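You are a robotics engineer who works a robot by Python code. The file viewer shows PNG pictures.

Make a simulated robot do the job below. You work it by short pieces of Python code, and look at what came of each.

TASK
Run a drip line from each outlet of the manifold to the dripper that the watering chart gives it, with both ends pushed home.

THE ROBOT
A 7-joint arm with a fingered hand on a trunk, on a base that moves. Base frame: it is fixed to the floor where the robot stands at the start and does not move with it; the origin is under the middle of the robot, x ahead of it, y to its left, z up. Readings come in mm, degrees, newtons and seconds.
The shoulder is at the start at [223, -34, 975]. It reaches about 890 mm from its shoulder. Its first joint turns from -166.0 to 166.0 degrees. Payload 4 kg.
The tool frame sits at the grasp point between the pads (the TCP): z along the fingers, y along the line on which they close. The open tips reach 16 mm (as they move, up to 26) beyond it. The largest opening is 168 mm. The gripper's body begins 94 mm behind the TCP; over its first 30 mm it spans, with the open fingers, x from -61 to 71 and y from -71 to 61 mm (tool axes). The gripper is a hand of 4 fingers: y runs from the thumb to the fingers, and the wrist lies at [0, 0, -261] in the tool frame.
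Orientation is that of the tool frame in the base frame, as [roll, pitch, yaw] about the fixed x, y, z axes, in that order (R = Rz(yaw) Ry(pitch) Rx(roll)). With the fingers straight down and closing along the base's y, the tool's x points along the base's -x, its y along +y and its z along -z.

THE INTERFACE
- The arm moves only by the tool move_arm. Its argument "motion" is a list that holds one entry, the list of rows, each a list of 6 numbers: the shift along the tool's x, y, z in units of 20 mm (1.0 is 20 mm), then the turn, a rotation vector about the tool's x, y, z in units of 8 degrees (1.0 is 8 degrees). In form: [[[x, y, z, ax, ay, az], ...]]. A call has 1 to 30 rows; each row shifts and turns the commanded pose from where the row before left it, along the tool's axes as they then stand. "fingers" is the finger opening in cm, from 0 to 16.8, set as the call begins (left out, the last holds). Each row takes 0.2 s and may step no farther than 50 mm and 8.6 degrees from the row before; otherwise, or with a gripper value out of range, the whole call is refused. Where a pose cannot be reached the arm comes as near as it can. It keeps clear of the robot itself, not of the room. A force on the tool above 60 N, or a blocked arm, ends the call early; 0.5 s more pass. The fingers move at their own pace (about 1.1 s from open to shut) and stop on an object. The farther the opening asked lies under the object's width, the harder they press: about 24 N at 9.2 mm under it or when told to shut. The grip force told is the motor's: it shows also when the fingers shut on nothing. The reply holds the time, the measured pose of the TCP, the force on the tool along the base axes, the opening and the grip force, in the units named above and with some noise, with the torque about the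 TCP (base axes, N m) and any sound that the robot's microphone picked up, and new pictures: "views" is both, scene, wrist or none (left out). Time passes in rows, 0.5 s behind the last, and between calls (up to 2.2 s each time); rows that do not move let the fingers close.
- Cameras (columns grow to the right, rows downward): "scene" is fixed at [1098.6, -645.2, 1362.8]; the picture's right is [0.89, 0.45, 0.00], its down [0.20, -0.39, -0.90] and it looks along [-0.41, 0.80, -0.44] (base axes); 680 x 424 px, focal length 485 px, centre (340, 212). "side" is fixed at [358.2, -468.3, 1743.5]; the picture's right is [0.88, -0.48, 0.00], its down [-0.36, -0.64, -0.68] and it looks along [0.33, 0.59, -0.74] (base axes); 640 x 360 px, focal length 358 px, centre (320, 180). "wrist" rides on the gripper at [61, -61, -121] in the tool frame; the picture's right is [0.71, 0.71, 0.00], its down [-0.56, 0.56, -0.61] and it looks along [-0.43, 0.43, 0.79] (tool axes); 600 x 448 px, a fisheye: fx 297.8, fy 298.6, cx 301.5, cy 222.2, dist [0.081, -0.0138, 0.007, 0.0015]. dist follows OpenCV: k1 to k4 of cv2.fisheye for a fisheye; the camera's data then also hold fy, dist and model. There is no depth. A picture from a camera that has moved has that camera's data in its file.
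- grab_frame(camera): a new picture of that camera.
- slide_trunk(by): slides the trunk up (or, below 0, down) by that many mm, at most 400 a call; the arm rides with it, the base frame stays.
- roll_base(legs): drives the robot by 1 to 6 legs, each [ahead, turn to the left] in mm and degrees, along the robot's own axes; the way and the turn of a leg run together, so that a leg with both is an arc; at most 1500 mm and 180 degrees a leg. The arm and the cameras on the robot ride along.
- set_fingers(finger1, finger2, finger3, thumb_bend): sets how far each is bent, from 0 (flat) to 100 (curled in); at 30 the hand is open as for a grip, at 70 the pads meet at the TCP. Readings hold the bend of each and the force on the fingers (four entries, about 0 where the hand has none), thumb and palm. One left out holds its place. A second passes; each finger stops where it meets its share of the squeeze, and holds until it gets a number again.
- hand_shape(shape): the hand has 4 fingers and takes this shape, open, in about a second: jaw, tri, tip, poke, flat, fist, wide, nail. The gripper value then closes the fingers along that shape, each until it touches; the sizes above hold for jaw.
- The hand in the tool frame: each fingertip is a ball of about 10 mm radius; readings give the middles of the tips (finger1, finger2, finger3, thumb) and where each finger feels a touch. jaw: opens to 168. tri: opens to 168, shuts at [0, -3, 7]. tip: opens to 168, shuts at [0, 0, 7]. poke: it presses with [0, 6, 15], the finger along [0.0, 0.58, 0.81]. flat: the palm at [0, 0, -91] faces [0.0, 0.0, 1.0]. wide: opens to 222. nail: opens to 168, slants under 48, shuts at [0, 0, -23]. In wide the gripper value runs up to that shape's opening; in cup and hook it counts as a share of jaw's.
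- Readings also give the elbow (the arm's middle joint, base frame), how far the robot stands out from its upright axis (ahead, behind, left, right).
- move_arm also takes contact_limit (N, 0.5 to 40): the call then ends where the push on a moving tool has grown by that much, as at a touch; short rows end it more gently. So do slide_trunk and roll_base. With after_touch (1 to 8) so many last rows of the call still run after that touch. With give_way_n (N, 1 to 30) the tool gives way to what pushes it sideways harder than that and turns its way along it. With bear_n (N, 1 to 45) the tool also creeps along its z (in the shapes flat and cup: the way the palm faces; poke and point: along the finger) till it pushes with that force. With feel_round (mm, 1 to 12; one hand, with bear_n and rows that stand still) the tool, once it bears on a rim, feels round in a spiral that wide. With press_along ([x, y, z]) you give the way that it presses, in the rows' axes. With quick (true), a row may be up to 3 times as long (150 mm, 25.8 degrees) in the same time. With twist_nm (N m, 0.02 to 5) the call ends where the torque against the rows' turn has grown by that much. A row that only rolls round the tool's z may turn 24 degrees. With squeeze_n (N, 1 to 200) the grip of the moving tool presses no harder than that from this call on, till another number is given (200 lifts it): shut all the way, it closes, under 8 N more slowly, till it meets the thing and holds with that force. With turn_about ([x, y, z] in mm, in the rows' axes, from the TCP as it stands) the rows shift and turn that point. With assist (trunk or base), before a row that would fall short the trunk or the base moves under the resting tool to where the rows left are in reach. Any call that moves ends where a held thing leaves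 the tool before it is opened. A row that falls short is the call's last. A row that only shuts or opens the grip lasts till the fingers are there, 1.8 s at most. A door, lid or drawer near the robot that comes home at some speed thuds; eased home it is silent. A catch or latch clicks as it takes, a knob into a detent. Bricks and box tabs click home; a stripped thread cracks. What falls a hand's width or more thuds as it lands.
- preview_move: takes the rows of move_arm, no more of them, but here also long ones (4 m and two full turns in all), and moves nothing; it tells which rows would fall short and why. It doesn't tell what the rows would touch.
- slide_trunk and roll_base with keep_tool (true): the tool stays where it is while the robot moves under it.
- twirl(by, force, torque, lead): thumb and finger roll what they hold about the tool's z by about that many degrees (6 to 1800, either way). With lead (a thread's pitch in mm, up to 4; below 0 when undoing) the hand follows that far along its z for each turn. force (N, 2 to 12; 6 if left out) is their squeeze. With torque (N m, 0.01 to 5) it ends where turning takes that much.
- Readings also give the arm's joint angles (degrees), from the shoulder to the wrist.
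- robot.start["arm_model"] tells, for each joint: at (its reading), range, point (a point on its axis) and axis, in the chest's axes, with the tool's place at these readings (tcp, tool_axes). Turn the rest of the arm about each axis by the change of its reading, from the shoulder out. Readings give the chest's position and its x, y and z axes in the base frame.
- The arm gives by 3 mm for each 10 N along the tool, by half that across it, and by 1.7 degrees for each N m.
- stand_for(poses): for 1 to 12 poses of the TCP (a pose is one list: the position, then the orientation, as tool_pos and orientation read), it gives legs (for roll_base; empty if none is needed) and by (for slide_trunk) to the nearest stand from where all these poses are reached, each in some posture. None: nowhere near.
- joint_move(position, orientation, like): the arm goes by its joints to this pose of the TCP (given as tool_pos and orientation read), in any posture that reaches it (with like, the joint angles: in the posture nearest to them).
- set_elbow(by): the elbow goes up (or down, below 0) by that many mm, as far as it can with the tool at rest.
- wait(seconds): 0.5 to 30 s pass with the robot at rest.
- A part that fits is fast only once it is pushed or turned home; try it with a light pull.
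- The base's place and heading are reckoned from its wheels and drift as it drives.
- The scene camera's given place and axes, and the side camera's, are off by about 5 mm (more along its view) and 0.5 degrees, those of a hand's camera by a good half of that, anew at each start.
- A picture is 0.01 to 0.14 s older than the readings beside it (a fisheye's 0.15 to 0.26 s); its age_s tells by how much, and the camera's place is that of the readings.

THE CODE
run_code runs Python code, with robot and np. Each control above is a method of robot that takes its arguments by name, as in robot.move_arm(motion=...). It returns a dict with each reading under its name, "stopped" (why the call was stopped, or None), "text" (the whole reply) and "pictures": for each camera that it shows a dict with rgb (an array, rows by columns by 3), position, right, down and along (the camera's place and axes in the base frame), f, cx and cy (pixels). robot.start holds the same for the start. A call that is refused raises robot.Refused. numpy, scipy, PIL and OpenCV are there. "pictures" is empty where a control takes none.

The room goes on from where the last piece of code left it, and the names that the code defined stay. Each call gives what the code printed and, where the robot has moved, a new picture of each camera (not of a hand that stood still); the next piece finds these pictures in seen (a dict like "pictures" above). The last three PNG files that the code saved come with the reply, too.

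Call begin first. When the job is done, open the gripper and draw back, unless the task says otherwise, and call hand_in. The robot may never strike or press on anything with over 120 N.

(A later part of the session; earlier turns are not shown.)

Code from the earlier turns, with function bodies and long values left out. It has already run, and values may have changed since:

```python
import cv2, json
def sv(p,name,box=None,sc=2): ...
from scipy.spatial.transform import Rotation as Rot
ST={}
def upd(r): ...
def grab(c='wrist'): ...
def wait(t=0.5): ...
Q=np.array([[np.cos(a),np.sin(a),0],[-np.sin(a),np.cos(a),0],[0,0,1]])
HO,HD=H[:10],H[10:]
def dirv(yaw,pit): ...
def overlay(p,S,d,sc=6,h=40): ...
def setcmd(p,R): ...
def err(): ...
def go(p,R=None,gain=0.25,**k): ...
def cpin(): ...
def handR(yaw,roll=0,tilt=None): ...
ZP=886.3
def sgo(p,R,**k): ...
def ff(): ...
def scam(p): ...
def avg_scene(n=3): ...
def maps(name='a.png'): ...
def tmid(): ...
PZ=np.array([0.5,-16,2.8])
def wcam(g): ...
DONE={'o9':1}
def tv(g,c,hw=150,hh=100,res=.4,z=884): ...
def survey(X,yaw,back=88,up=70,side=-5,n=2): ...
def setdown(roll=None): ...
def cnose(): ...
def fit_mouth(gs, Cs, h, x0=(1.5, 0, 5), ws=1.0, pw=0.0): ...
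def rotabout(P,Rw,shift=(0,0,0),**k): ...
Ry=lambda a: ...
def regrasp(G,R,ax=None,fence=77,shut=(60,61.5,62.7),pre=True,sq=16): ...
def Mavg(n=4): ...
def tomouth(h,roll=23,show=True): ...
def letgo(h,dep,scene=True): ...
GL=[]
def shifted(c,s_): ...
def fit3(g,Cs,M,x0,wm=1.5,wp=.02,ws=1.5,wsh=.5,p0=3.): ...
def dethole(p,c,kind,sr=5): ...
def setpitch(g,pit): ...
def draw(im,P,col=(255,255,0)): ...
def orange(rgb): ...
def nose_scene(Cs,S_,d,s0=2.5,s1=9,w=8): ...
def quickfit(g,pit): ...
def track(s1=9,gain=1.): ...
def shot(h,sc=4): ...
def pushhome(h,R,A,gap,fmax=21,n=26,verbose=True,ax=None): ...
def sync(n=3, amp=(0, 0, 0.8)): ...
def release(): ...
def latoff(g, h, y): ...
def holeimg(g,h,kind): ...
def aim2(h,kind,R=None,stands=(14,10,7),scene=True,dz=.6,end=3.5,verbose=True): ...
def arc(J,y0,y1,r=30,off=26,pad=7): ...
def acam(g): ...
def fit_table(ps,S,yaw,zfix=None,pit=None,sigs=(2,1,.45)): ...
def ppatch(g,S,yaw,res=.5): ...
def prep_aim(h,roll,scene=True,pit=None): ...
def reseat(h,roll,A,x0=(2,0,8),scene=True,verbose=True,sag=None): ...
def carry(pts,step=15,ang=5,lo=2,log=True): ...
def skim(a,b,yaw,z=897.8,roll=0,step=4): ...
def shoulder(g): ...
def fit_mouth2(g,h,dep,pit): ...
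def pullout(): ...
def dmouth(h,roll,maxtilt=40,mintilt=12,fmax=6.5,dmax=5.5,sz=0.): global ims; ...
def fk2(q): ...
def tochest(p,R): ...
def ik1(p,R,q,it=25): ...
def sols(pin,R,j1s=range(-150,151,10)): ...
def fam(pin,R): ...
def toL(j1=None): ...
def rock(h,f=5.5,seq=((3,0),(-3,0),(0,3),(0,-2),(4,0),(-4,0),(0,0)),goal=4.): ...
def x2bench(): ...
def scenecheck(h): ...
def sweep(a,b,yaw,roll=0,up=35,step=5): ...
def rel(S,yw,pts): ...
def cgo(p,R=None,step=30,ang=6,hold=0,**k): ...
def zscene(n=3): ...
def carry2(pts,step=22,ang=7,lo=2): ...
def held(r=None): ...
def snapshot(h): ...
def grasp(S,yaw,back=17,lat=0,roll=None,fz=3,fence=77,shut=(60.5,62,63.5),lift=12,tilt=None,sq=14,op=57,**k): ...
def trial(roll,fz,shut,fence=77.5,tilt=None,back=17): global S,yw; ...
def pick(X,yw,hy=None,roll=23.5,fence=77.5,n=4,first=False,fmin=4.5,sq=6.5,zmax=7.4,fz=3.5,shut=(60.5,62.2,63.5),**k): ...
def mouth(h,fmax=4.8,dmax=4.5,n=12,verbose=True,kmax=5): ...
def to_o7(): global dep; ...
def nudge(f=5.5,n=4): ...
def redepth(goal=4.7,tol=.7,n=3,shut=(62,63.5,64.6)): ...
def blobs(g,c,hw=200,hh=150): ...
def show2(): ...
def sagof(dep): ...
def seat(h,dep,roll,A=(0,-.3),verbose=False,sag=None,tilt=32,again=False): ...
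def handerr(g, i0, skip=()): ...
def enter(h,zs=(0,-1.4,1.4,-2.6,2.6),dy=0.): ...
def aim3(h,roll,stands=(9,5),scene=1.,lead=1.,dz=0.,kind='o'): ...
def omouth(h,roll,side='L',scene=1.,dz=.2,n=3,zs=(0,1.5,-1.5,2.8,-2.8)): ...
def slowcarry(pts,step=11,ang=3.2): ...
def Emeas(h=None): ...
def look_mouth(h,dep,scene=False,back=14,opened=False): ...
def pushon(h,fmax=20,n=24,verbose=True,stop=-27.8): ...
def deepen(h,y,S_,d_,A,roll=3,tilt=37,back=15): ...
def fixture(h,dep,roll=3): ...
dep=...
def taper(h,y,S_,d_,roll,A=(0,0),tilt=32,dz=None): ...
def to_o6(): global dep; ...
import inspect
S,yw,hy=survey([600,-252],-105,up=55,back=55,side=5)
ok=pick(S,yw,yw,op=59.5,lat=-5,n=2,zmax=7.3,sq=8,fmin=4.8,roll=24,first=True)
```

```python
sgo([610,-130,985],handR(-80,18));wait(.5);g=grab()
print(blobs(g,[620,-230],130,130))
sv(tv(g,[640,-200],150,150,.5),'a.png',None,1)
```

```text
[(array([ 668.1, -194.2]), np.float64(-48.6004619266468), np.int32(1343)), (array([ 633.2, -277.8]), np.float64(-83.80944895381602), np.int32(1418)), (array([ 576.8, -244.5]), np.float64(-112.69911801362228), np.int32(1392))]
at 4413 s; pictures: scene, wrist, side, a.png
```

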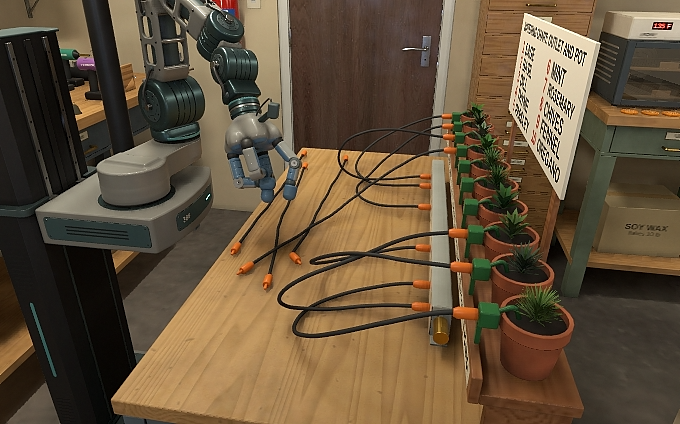

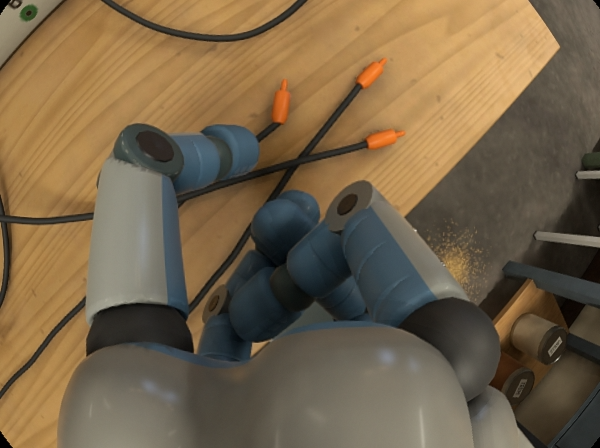

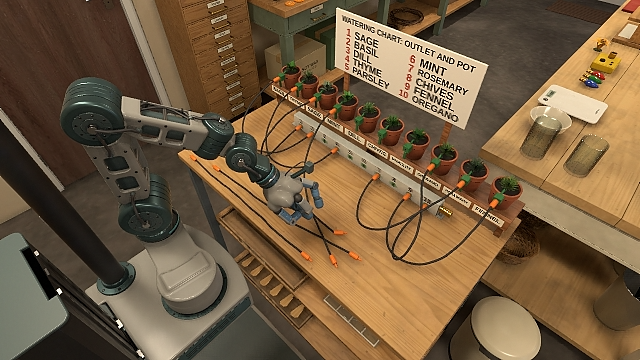

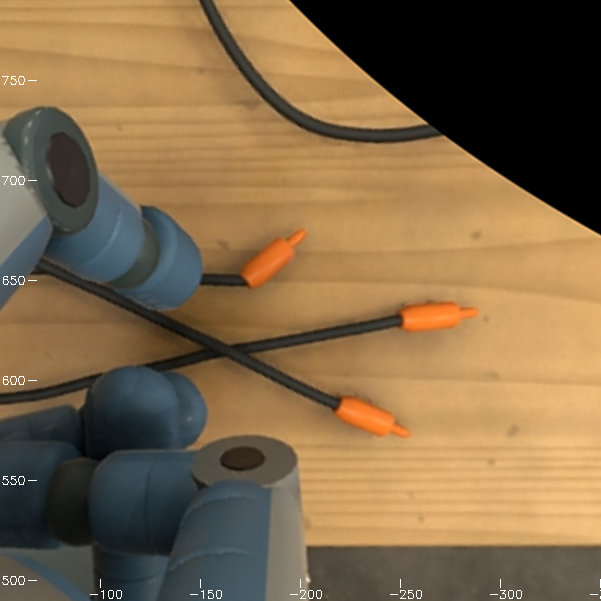

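```python
S=np.array([576.8,-244.5,ZP]);yw=-112.7
G=S-17*dirv(yw,0)
for hy in (-104,-107,-110): print(hy,fam(G,handR(hy,24))[1])
sgo([590,-215,945],handR(-100,22))
ok=pick(S,yw,-107,op=58.5,lat=-2,n=1,zmax=7.5,sq=8,fmin=3.0,roll=24,first=True);print(ok,ff(),cpin(),ST['r']['joint angles'])
```

```text
-104 (np.float64(11.332635935989686), array([-80. , 117.2,  19.5, 133.8,  19.4,  -6.1, 160.7]))
-107 (np.float64(7.899350730499464), array([-70. , 107.5,  16.6, 139.1,  20.9,  -7.5, 163.8]))
-110 (np.float64(3.7318437636786257), array([-70. , 105.2,  17.5, 138.1,  23.6,  -5.4, 168.3]))
down 2.9 (3.4, 0.0) [888.9 893.6] shut 4.0 (4.7, 8.1) [891.  890.3] up (4.8, 4.1) [77.0, 63.0]
   hold [  2.1  -5.1   1.1  -0.5 -18.2   8.2] (3.6, 2.7)
False (0.0, 0.0) [ 581.1 -228.5  921.1] [-72.8, 110.0, 10.1, 137.3, 21.1, 0.5, 161.3]
at 4431 s; pictures: scene, wrist, side
```

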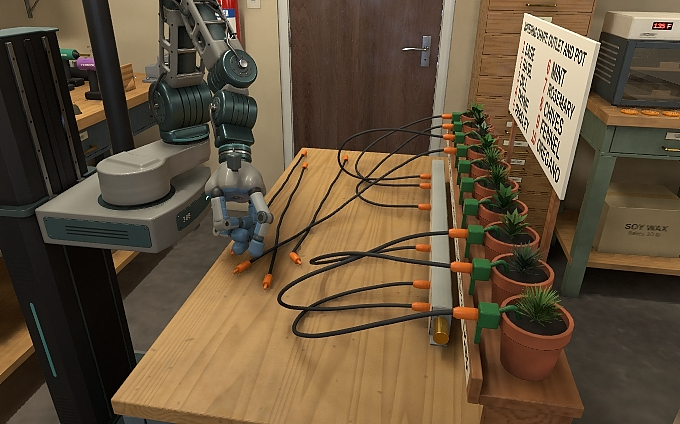

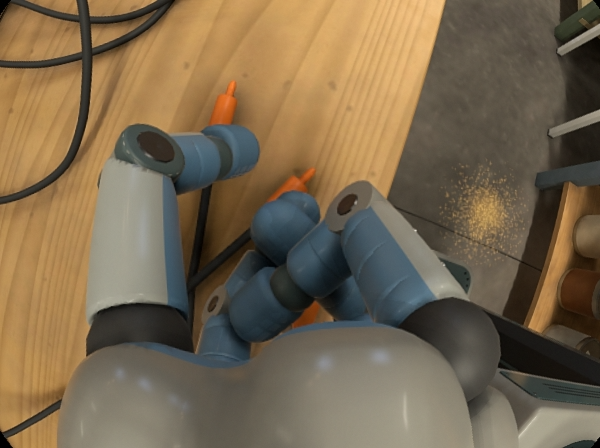

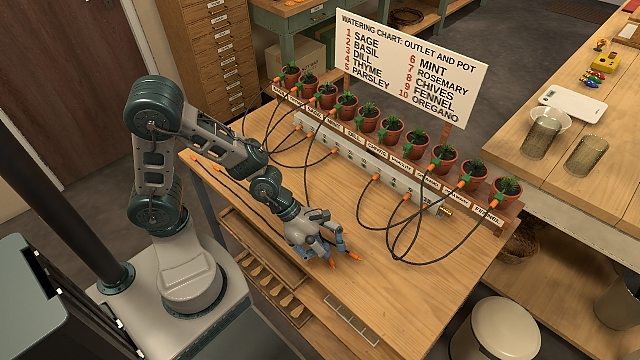

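```python
sgo([605,-150,975],handR(-85,18));wait(.5);g=grab()
B=blobs(g,[620,-230],130,130);print(B)
sv(tv(g,[620,-200],130,120,.5),'a.png',None,1)
```

```text
[(array([ 667.9, -196.9]), np.float64(-46.837008591921084), np.int32(1203)), (array([ 631.9, -280.1]), np.float64(-83.89750244357569), np.int32(1446)), (array([ 567.4, -244. ]), np.float64(-114.83471851975379), np.int32(1403))]
at 4433 s; pictures: scene, wrist, side, a.png
```

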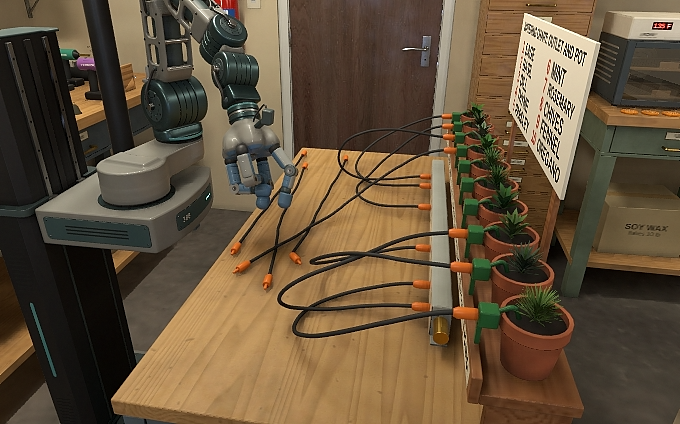

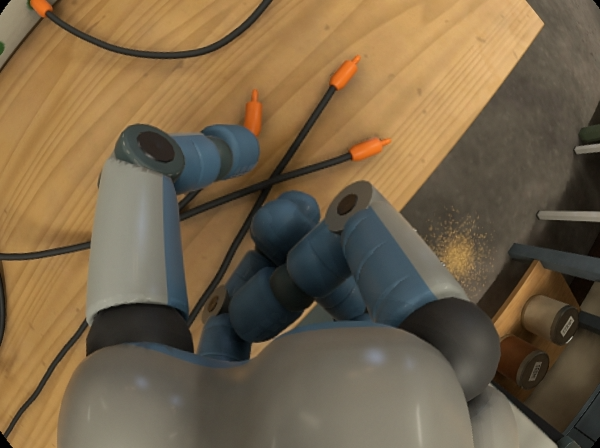

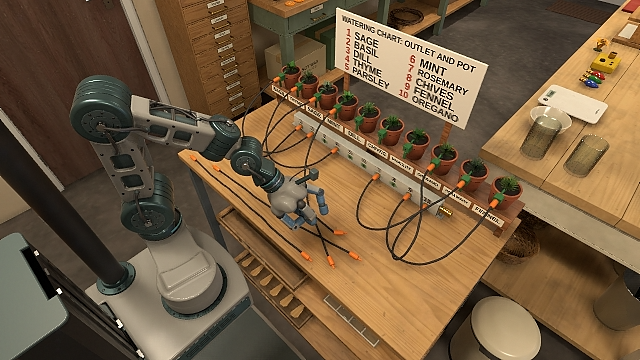

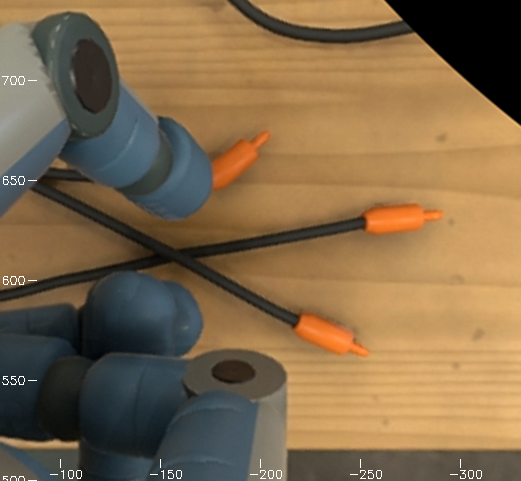

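```python
S=np.array([567.4,-243.,ZP]);yw=-114.8;hy=-108
G=S-17*dirv(yw,0)
sgo([585,-215,945],handR(-100,22))
ok=grasp(G+17*dirv(hy,0),hy,roll=24,fence=77.5,fz=5.5,shut=(60.5,62.2,63.5),sq=8,lift=6,op=57.5,lat=0)
print(ok,ff(),tmid(),cpin(),ST['r']['joint angles'])
```

```text
Traceback (most recent call last):
  File "code21", line 3, in go
    r=cgo(p,R,**k);e=err()
  File "code184", line 6, in cgo
    r=mv(rows[i:i+30],**k)
  File "code8", line 16, in mv
    r=robot.move_arm(motion=[rows],**k);upd(r)
                                        ~~~^^^
  File "code8", line 5, in upd
    ST['p']=B@np.array(r['tool_pos']);ST['R']=B@Rot.from_euler('xyz',r['orientation'],degrees=True).as_matrix()
            ~^~~~~~~~~~~~~~~~~~~~~~~~
ValueError: setting an array element with a sequence. The requested array has an inhomogeneous shape after 2 dimensions. The detected shape was (3, 3) + inhomogeneous part.
at 4434 s; pictures: scene, wrist, side
```

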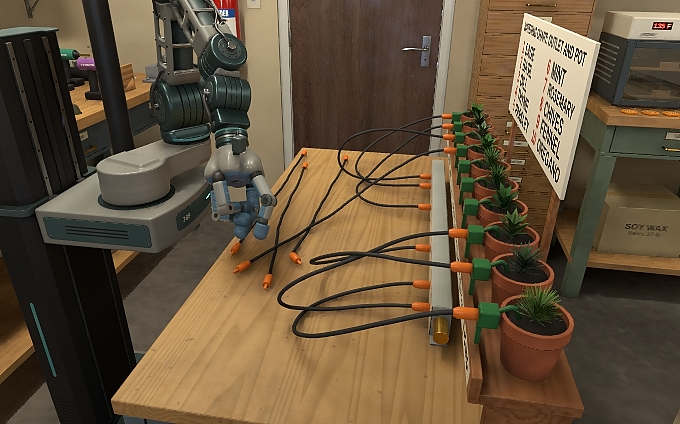

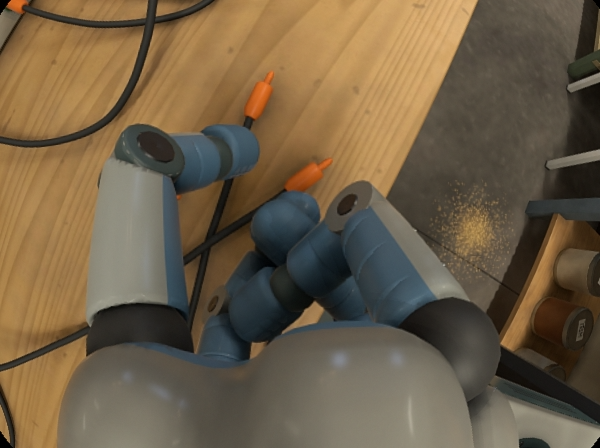

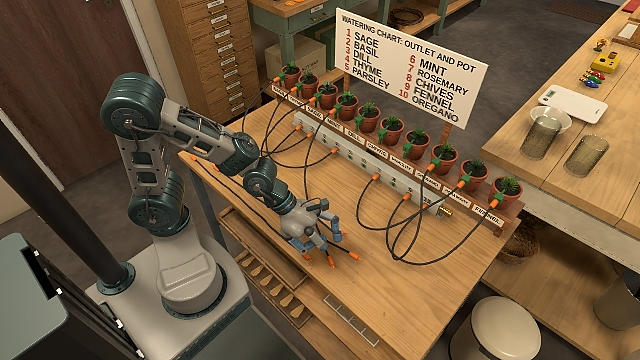

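```python
cs=ST['tr'][1];raw=seen['scene']
Bn=np.array([cs[k] for k in('right','down','along')]).T@np.linalg.inv(np.array([raw[k] for k in('right','down','along')],float).T)
print(np.round(Bn,6).tolist(),np.degrees(np.arctan2(Bn[0,1],Bn[0,0])))
th_=np.radians(17.55);B0=np.array([[np.cos(th_),np.sin(th_),0],[-np.sin(th_),np.cos(th_),0],[0,0,1]])
print(np.shape(Q),np.round(Q@B0,6).tolist() if np.shape(Q)==(3,3) else None)
print(Bn@np.array(raw['position']),cs['position'])
```

```text
[[0.95777, 0.287536, -0.0], [-0.287536, 0.95777, -0.0], [0.0, 0.0, 1.0]] 16.710516177358635
(3, 3) [[0.95777, 0.287536, 0.0], [-0.287536, 0.95777, 0.0], [0.0, 0.0, 1.0]]
[ 866.7 -933.8 1362.8] [ 866.7 -933.8 1362.8]
at 4434 s; pictures: none, as the robot has not moved
```

```python
B=Q@B0;B_SAVE=B.copy();upd(ST['r'])
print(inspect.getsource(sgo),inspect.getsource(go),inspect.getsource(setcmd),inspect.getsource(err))
R_=handR(-100,22);print(ST['p'],np.array([585,-215,945])-R_@PZ,np.degrees(Rot.from_matrix(R_.T@ST['R']).as_rotvec()))
```

```text
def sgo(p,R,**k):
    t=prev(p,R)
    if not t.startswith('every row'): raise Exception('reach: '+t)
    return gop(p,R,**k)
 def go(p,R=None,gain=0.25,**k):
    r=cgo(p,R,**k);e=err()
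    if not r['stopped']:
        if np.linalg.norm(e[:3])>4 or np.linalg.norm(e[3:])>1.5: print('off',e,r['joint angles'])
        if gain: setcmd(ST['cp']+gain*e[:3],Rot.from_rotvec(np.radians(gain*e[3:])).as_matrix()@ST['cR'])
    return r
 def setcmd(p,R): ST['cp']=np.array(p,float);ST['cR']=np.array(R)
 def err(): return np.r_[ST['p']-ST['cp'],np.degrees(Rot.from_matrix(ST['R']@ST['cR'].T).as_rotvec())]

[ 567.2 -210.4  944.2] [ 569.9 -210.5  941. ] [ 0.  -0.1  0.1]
at 4434 s; pictures: none, as the robot has not moved
```

```python
ps=[]
for i in range(4): wait(.5);ps.append(ST['p'].copy())
print(np.array(ps));setcmd(np.mean(ps,0),R_)
S=np.array([567.4,-243.,ZP]);yw=-114.8;hy=-108
G=S-17*dirv(yw,0)
ok=grasp(G+17*dirv(hy,0),hy,roll=24,fence=77.5,fz=5.,shut=(60.5,62.2,63.5),sq=8,lift=6,op=57.5,lat=0)
print(ok,ff(),tmid(),cpin(),ST['r']['joint angles'],err())
```

```text
[[ 567.6 -210.2  944.1]
 [ 567.5 -210.2  944.1]
 [ 567.5 -210.2  944.1]
 [ 567.5 -210.2  944.1]]
down 4.7 (4.9, 0.0) [891.  895.8] shut 4.4 (6.8, 7.8) [889.6 890.6] up (6.8, 6.6) [77.0, 63.0]
True (6.8, 6.6) [  1.8 -12.8   4. ] [ 574.6 -227.4  895.8] [-72.1, 109.2, 15.1, 139.1, 21.6, -5.6, 164.7] [-0.7 -0.2 -1.   0.  -0.1 -0.2]
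at 4445 s; pictures: scene, wrist, side
```

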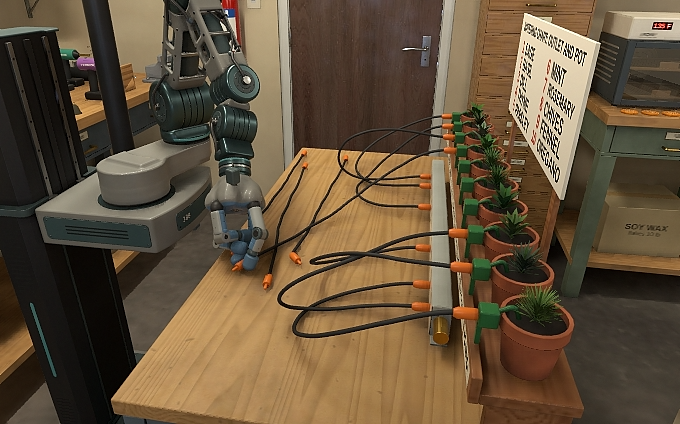

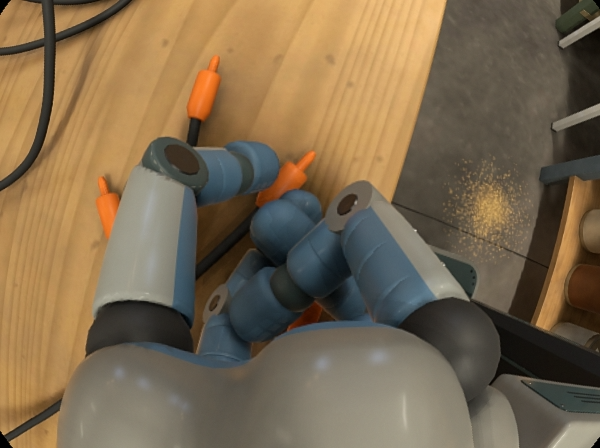

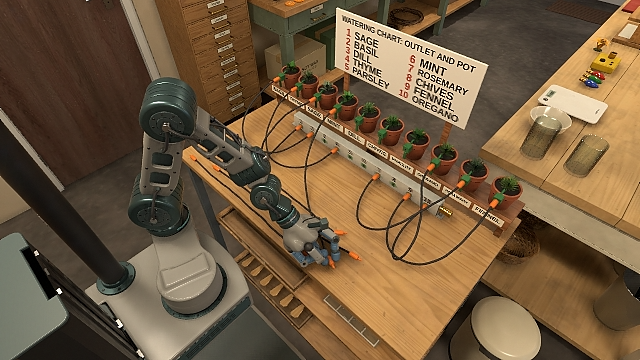

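```python
h=HO[5];print(h,Mavg(3),ff())
slowcarry([([580,-224,905],-104,24)])
to_o6();print(dep,ff())
```

```text
[904.3 -72.3 902.3] [  2.7  -6.1   3.    0.3 -18.8   6.2] (6.9, 6.5)
   c -104 (6.9, 6.5) [[3.0, -5.1, 2.9], [0.4, -18.9, 6.1]]
   c -90 (6.7, 6.5) [[3.3, -5.7, 2.0], [-0.1, -18.8, 6.2]]
   c -68 (6.7, 6.1) [[2.1, -6.1, 4.3], [0.1, -19.3, 5.8]]
   c -45 (6.9, 6.3) [[1.0, -6.2, 3.9], [-0.4, -18.5, 5.6]]
   c -22 (6.6, 6.4) [[1.4, -4.8, 5.0], [0.0, -18.7, 6.8]]
   c -7 (6.7, 6.3) [[1.0, -5.1, 5.2], [-0.1, -18.9, 5.9]]
   c 1 (6.7, 6.4) [[1.4, -4.1, 6.1], [0.4, -18.9, 6.2]]
   aim 9 m -1 hole-nose [8.8 2.4] read [ 2.2 -1.7 -0.6] vis None E [ 2.2 -1.7 -0.1] scene 0.0 x [ 3.3 13.   0.2 -0.5  0.  13.9] (6.7, 6.4)
   aim 5 m -1 hole-nose [6.3 1.7] read [ 2.2 -1.5 -1.4] vis None E [ 2.2 -1.5 -0.9] scene 0.0 x [ 3.3 13.1  0.2 -0.7  0.  14. ] (6.8, 6.3)
   probe z 0.2 dep 2.5 slip -0.2 [ 0.2  0.6 -0.1] [-1.4  0.8 -0.2] (5.7, 6.6)
  mouth 3.0/2.6/+0.4/-0.1(+0.0) 4.3/2.7/-0.3/-0.5(+0.0) 4.5/3.5/-1.3/+0.0(+0.0) 4.7/4.6/-0.7/-0.2(+0.8) 5.2/3.6/+0.3/+0.7(-0.6) 5.4/5.4/+0.3/-0.1(+1.5) 5.9/4.1/+0.8/+1.9(-1.2) | lat [0.5 0.5] slip 0.3 F [-5.8  0.3  1.8] (6.8, 6.7)
5.885021238790737 (6.8, 6.7)
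at 4467 s; pictures: scene, wrist, side, a.png
```

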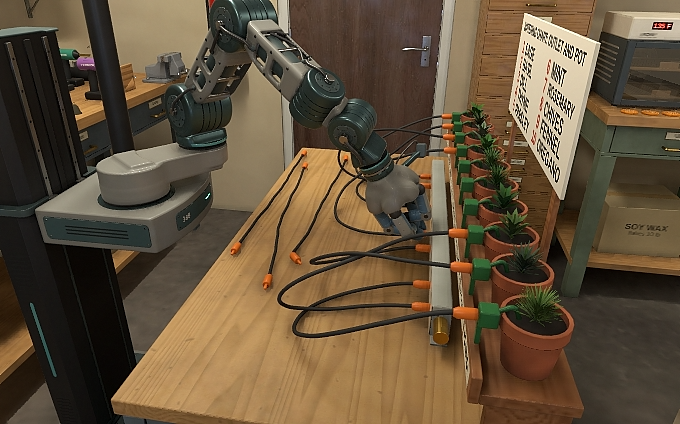

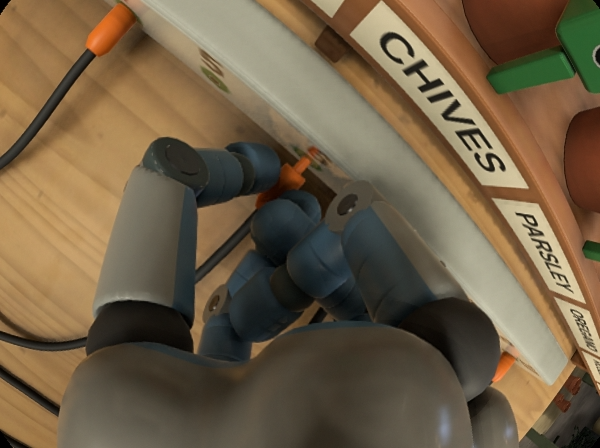

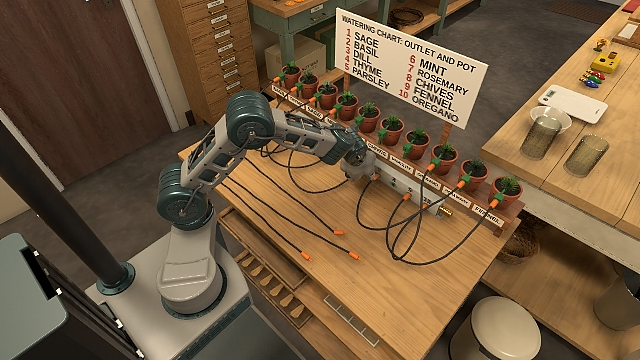

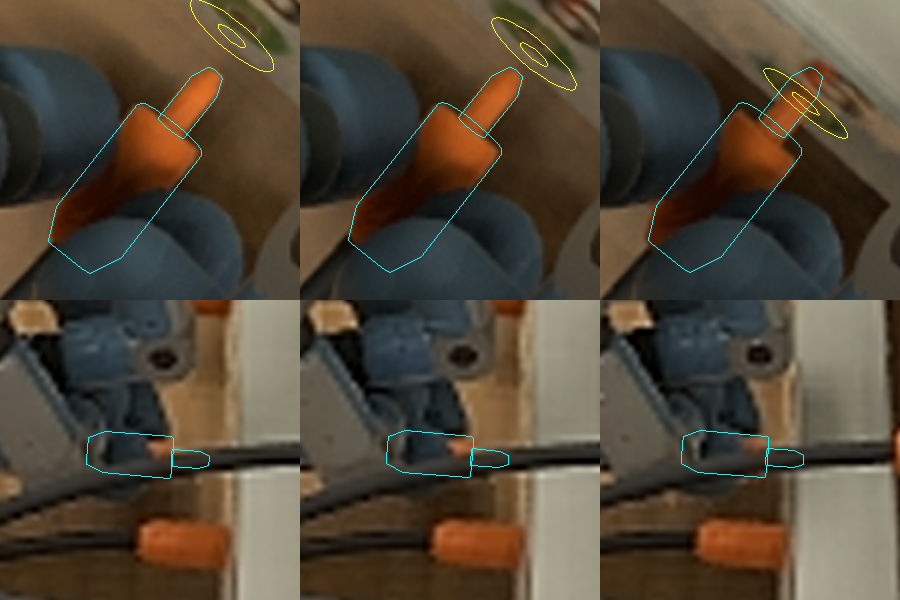

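```python
seat(h,dep-.3,8,sag=2);show2()
```

```text
E read [ 1.  -1.3 -0.7] vis [ 1.7 -2.8  0.4]
  in mouth [ 3.2 -0.5  5.6 -4.1 -0.6] E [ 1.4 -2.2 -0. ]
  gripped dz -1.2 [-2.5  0.2 -0.4] (7.7, 7.7) [  5.4  -4.6   5.2   5.3 -11.    6. ] tz 1.9542967506508673
  level 1.5 [-5.2  0.2  0. ] (7.1, 8.4) [[5.8, -4.1, 4.0], [4.7, -10.4, 6.1]]
  end: at [-32.    0.8  -4. ] F [-20.8   1.4   0.3] steps 13 from -40.9 touch [[5.1, -4.2, -1.4], [4.9, -12.4, 4.8]] (9.0, 9.5)
at 4490 s; pictures: scene, wrist, side, a.png
```

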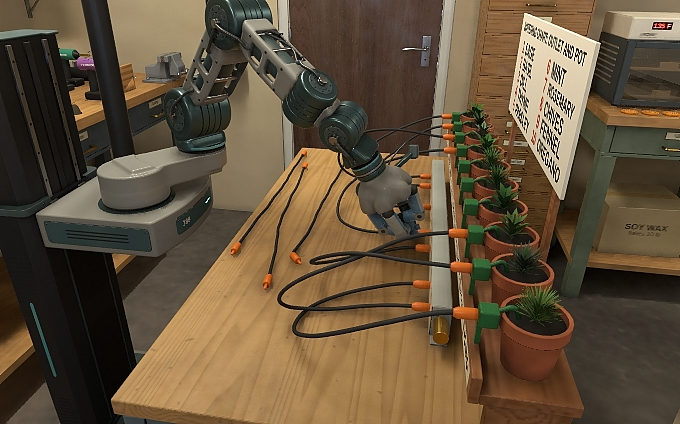

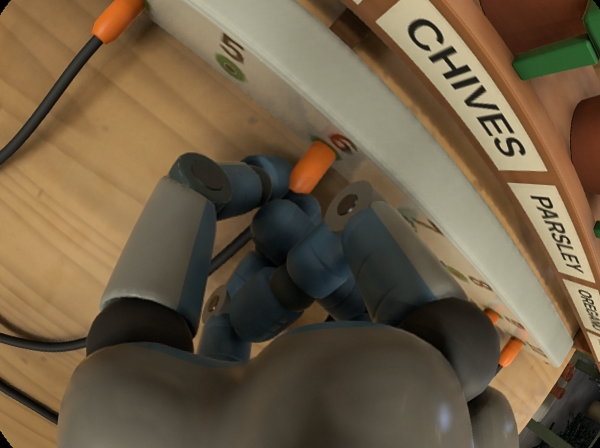

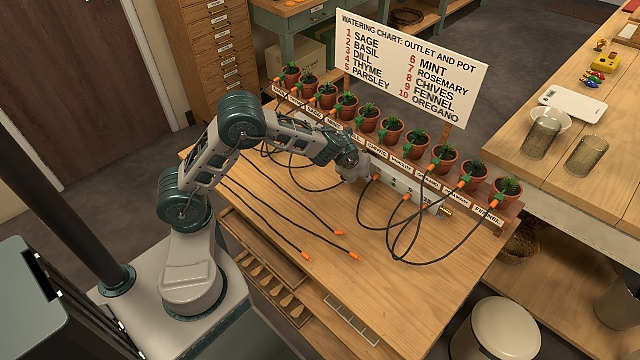

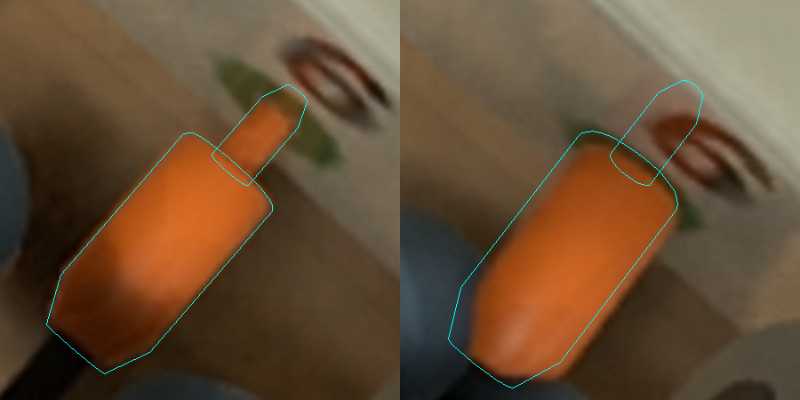

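```python
DONE['o6']=1; release()
g=grab();a_=overlay(wcam(g),h,dirv(0,0),5,45)
go(ST['cp']+[-25,0,50]);go(ST['cp']+[-40,20,70])
Cs=scam(avg_scene(3));sv(np.hstack([cv2.resize(x,(400,400)) for x in (a_,overlay(Cs,h,dirv(0,0),8,20),overlay(Cs,HO[6],dirv(0,0),8,20))]),'a.png',None,1)
```

```text
at 4497 s; pictures: scene, wrist, side, a.png
```

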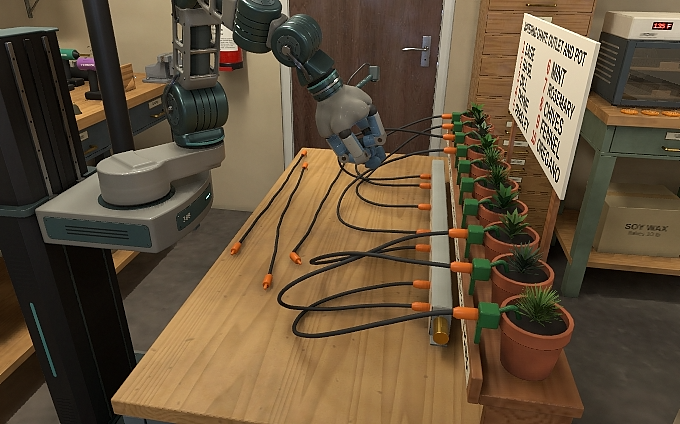

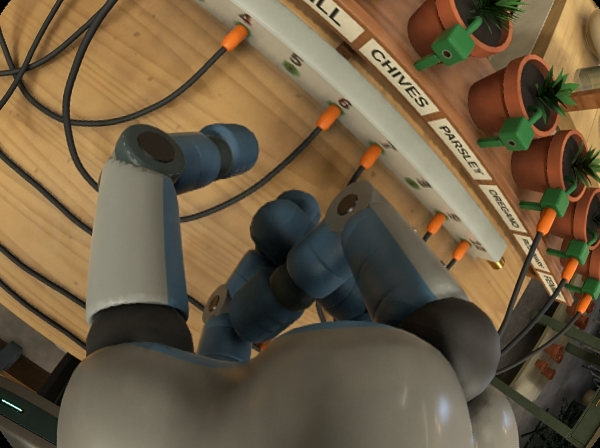

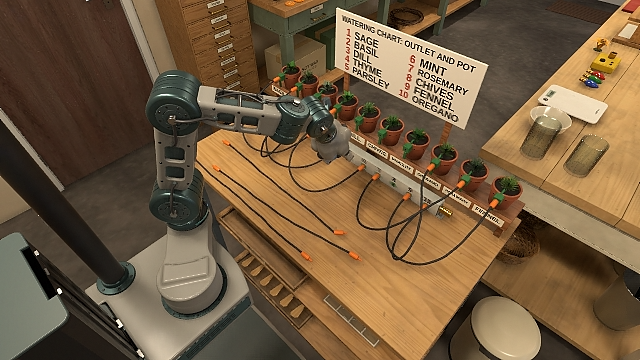

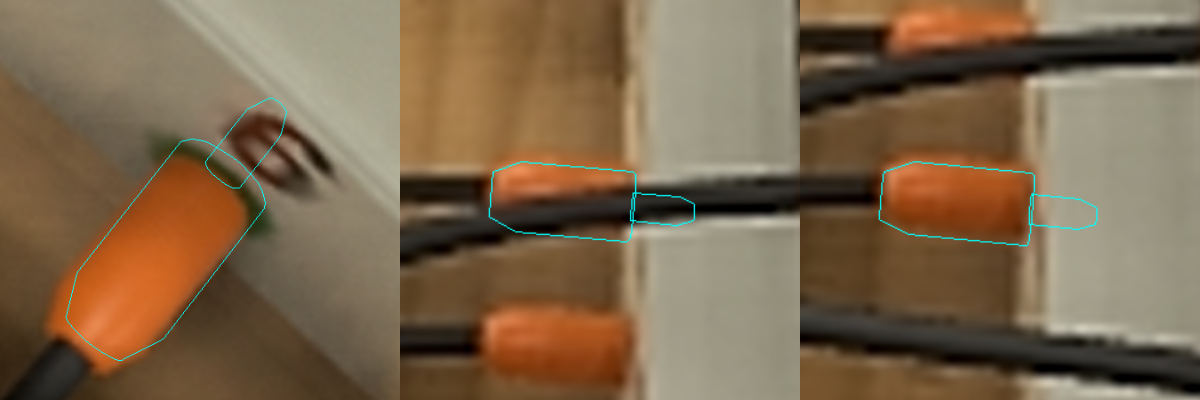

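```python
sgo([760,380,1110],handR(10,15));Cs,Ss=maps('a.png');print(ST['r']['joint angles'])
```

```text
[-79.5, 54.8, 13.1, 85.7, -6.7, 48.2, 116.3]
at 4500 s; pictures: scene, wrist, side, a.png
```

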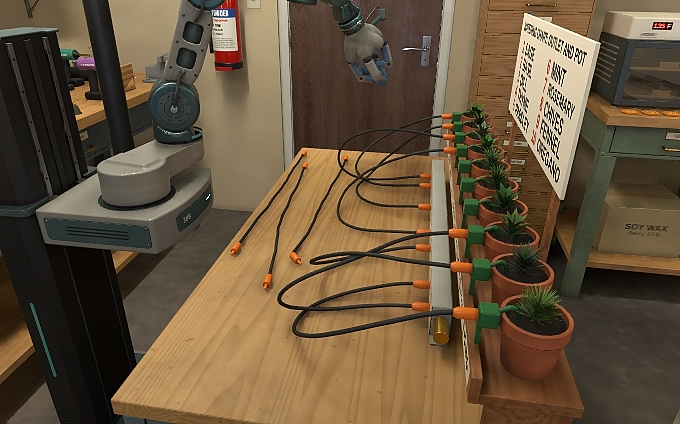

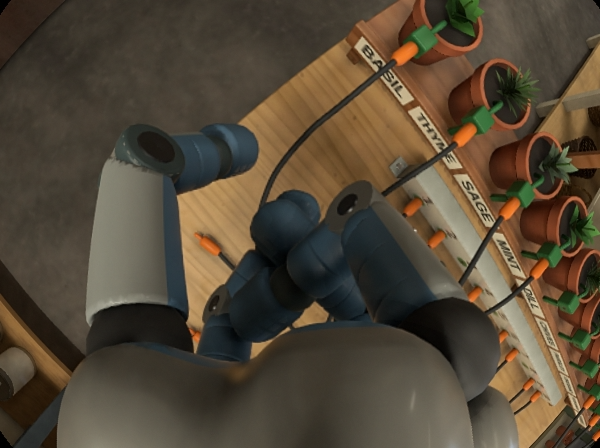

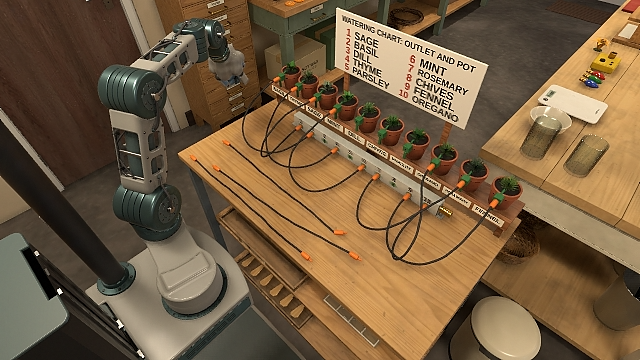

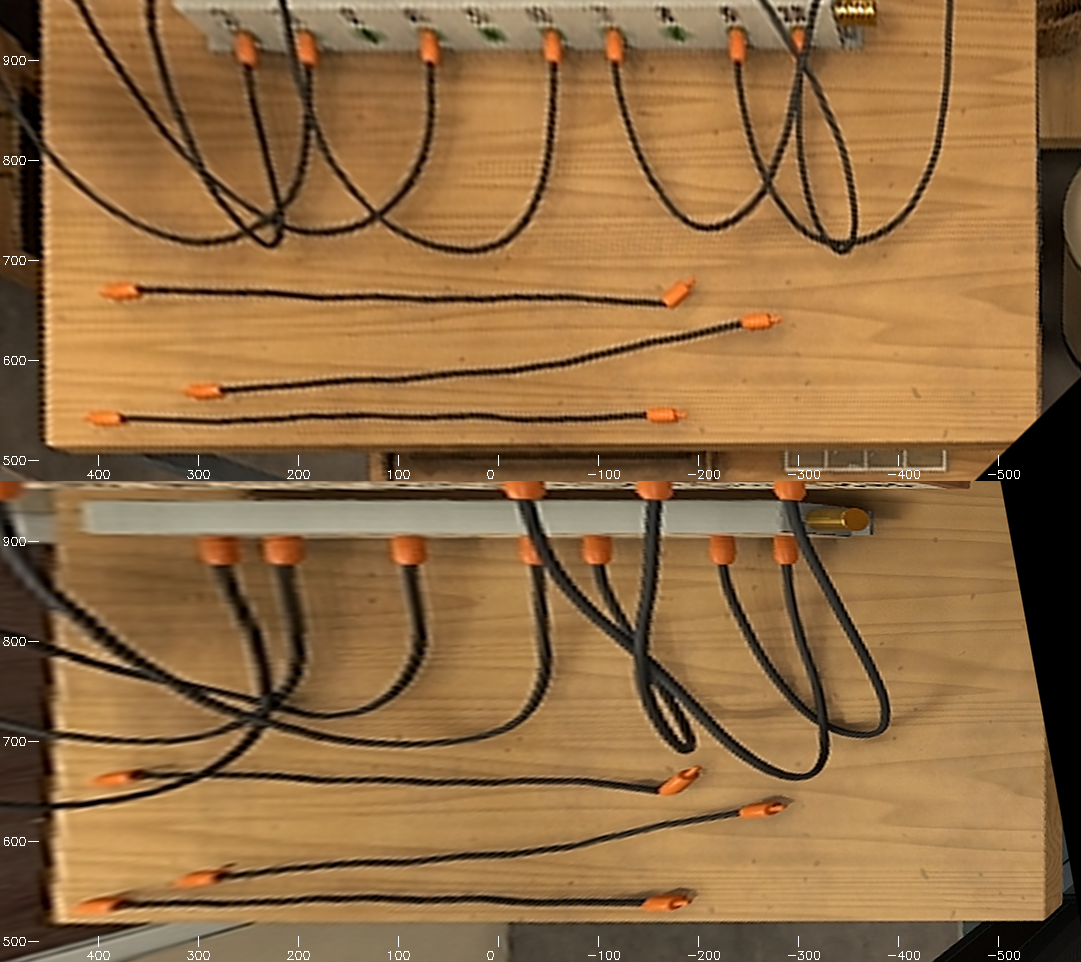

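```python
def tri2(ps,pc):
    # polylines in map pixels: side map, scene map
    cs=np.array(Ss['position']);cc=np.array(scam(Cs)['position'])
    def dens(P,o,z):
        P=np.array(P,float);t=np.linspace(0,len(P)-1,200);X=np.c_[np.interp(t,range(len(P)),P[:,0]),np.interp(t,range(len(P)),P[:,1])];return np.c_[960+o-X[:,1],498-X[:,0],np.full(len(X),z)]
    A=dens(ps,0,884);C=dens(pc,481,885);out=[]
    for i in range(0,200,14):
        d1=A[i]-cs;d1/=np.linalg.norm(d1);best=None
        for j in range(max(0,i-60),min(200,i+60)):
            d2=C[j]-cc;d2/=np.linalg.norm(d2);t=np.linalg.lstsq(np.c_[d1,-d2],cc-cs,rcond=None)[0];p=cs+t[0]*d1;q=cc+t[1]*d2;e=np.linalg.norm(p-q)+.03*abs(i-j)+max(0,882-p[2])
            if best is None or e<best[0]: best=(e,(p+q)/2)
        out.append(best[1])
    return np.array(out)
LG=tri2([(615,65),(625,120),(650,180),(680,218),(708,228),(740,215),(770,185),(790,130),(803,65),(817,0)],[(598,565),(612,610),(640,650),(675,705),(690,745),(680,748),(655,715),(642,660),(648,590),(655,500)]);print(LG.round())
LI=tri2([(798,60),(800,150),(815,215),(842,248),(855,215),(845,150),(810,80),(765,0)],[(786,565),(797,630),(822,700),(823,755),(800,777),(750,760),(690,700),(620,635),(560,575)]);print(LI.round())
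LF=tri2([(553,65),(550,150),(530,215),(500,243),(465,250),(420,240),(375,215),(325,150),(295,70),(282,0)],[(537,565),(545,640),(540,690),(510,728),(440,744),(350,740),(270,720),(180,690),(100,640),(30,570)]);print(LF.round())
sgo([690,0,1110],handR(-20,15));sgo([640,-110,1010],handR(-50,18))
S,yw,hy=survey([668,-195],-47,up=55,back=55,side=5);sv(ST['P'],'a.png',None,1.5)
```

```text
[[ 877. -128.  903.]
 [ 850. -130.  897.]
 [ 818. -138.  893.]
 [ 784. -151.  887.]
 [ 757. -170.  888.]
 [ 735. -190.  893.]
 [ 722. -212.  903.]
 [ 718. -236.  916.]
 [ 714. -263.  937.]
 [ 721. -286.  953.]
 [ 736. -306.  969.]
 [ 755. -322.  985.]
 [ 783. -333.  996.]
 [ 813. -342. 1003.]
 [ 844. -351. 1008.]]
[[ 878. -309.  905.]
 [ 848. -304.  894.]
 [ 808. -303.  888.]
 [ 779. -309.  884.]
 [ 748. -316.  882.]
 [ 726. -331.  890.]
 [ 703. -347.  903.]
 [ 693. -363.  941.]
 [ 700. -372.  953.]
 [ 716. -373.  970.]
 [ 738. -371.  981.]
 [ 763. -359.  988.]
 [ 788. -346.  995.]
 [ 815. -329. 1002.]
 [ 843. -312. 1009.]]
[[877. -68. 902.]
 [836. -58. 892.]
 [792. -47. 885.]
 [719. -65. 935.]
 [715. -32. 909.]
 [710.  -3. 894.]
 [705.  18. 896.]
 [704.  40. 902.]
 [708.  64. 908.]
 [716.  83. 919.]
 [734.  99. 934.]
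 [760. 113. 953.]
 [791. 115. 973.]
 [821. 114. 988.]
 [851. 112. 999.]]
survey [ 666.3 -192.   886.3] -49.7 0.1 cable {73: np.float64(2.0)} hand yaw -49.7
at 4507 s; pictures: scene, wrist, side, a.png
```

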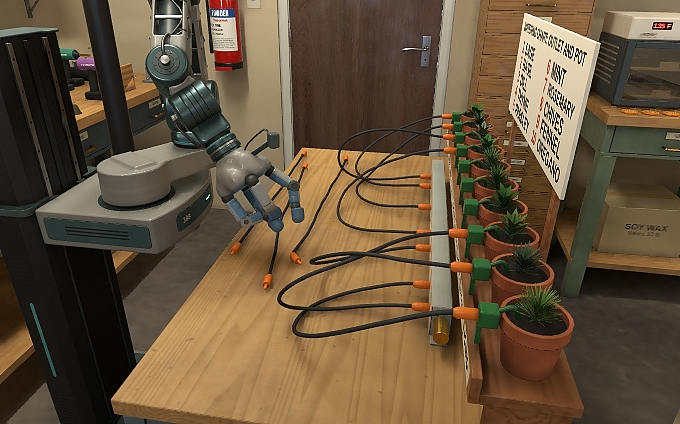

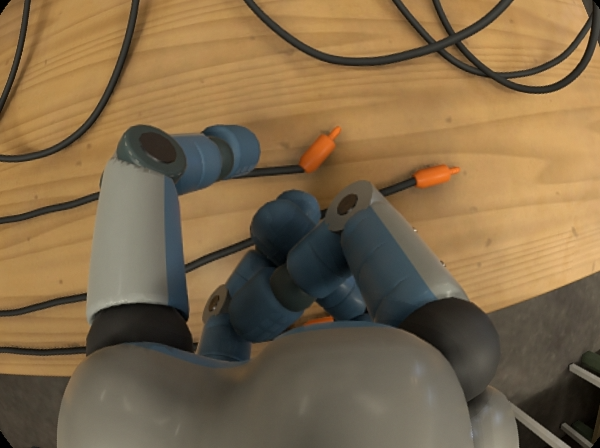

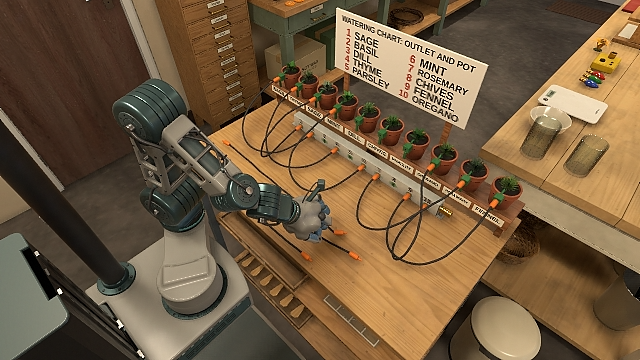

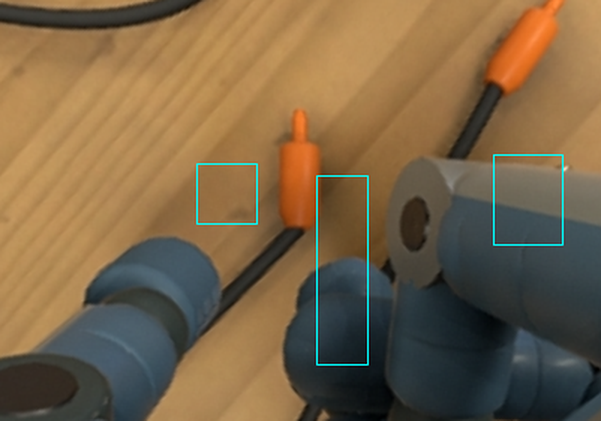

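```python
sweep([652,-228],[[610,-222]],-60)
S,yw,hy=survey([666,-192],-50,up=55,back=55,side=5);sv(ST['P'],'a.png',None,1.5)
```

```text
thumb z 892.6 892.1
survey [ 666.  -192.5  886.3] -49.5 0.1 cable {43: np.float64(-4.5)} hand yaw -42.9
at 4516 s; pictures: scene, wrist, side, a.png
```

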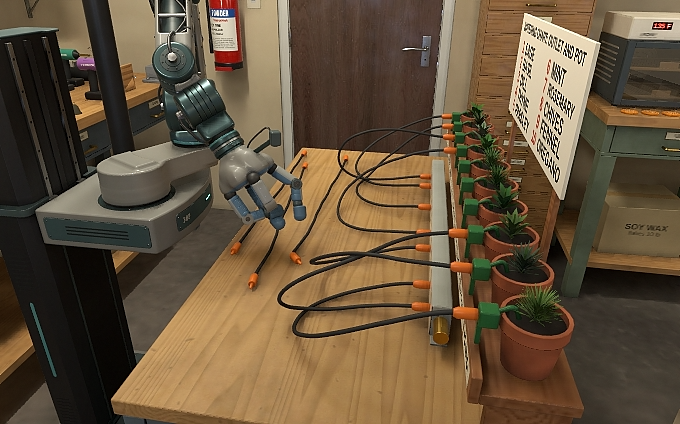

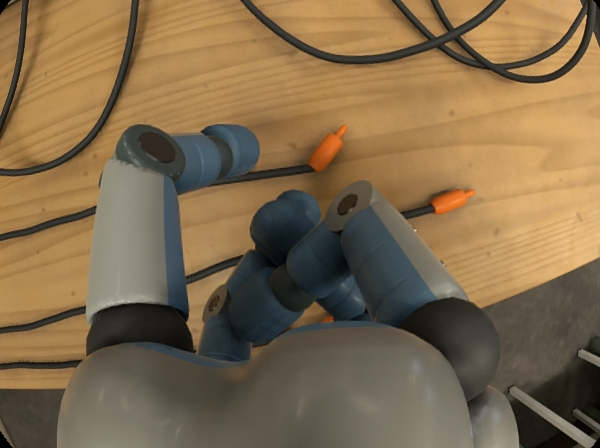

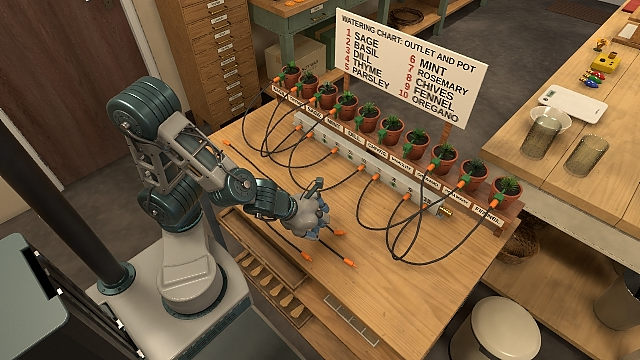

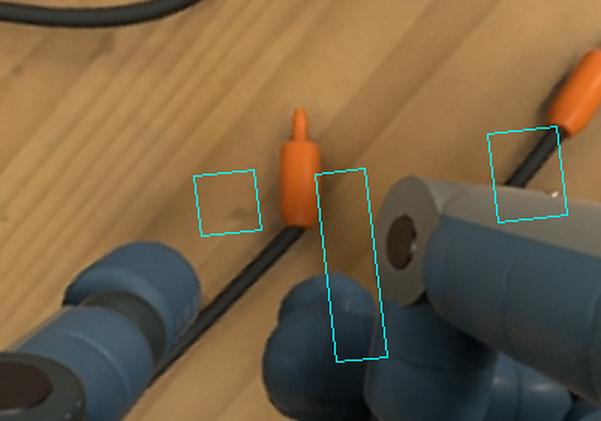

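```python
ok=pick(S,yw,yw,n=2,zmax=6.95,sq=8,fmin=4.8,roll=24,first=True,fz=4.5);print(ok,ff(),cpin(),ST['r']['joint angles'])
```

```text
down 3.3 (3.3, 0.0) [890.8 895.5] shut 4.4 (3.5, 7.5) [892.3 891.2] up (4.3, 3.8) [77.0, 63.0]
   hold [  3.7  -4.7   2.   -0.3 -17.9   8.3] (4.7, 4.0)
down 5.0 (6.0, 0.0) [888.9 894.7] shut 5.2 (5.8, 9.0) [892.2 891.4] up (6.1, 5.4) [77.0, 63.0]
   hold [  2.1  -5.1   2.5   0.1 -17.9   7.8] (6.1, 5.4)
False (0.0, 0.0) [ 654.6 -182.1  922.8] [-54.6, 127.3, 11.0, 137.1, -31.6, 8.2, 85.0]
at 4550 s; pictures: scene, wrist, side
```

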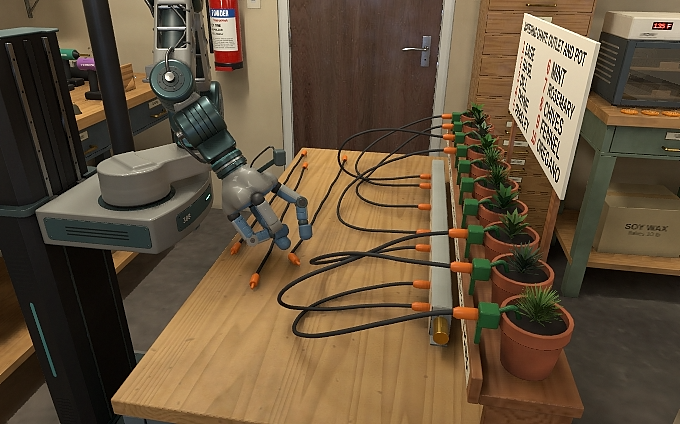

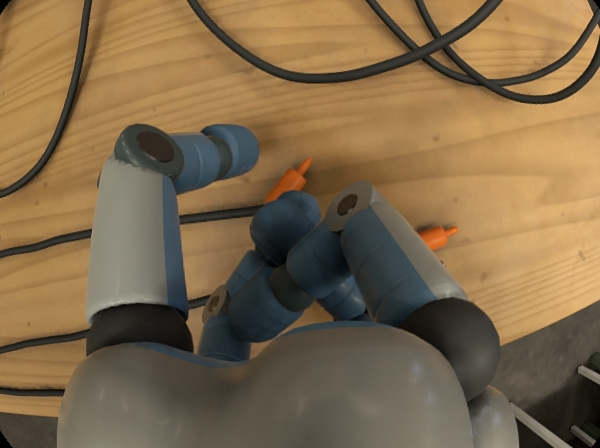

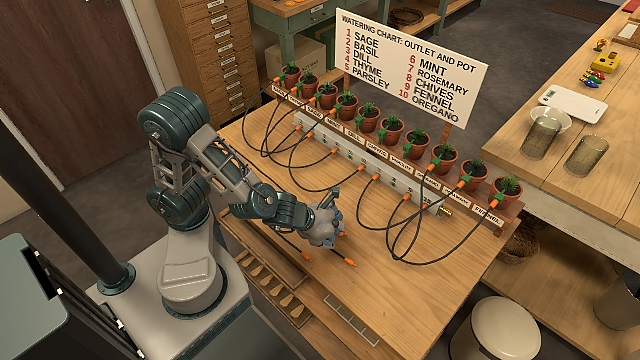

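```python
ok=pick(S,yw,yw,n=2,zmax=7.0,sq=8,fmin=5.2,roll=24,fz=6.5);print(ok,ff(),cpin(),ST['r']['joint angles'])
```

```text
down 5.3 (5.1, 0.1) [889.1 893.6] shut 6.4 (4.4, 9.3) [891.3 891.3] up (5.5, 4.8) [77.0, 62.0]
   hold [  2.3  -6.2  -1.2   0.6 -19.3   6.3] (5.5, 4.7)
down 6.7 (6.9, 0.0) [889.4 896. ] shut 8.2 (2.6, 9.7) [890.7 890.5] up (2.8, 2.6) [77.0, 63.0]
   hold [  3.4  -6.1   3.1  -0.  -19.1   7.2] (2.8, 2.6)
False (0.1, 0.0) [ 651.1 -184.   922.1] [-50.7, 125.0, 8.8, 140.4, -31.3, 7.3, 84.8]
at 4585 s; pictures: scene, wrist, side
```

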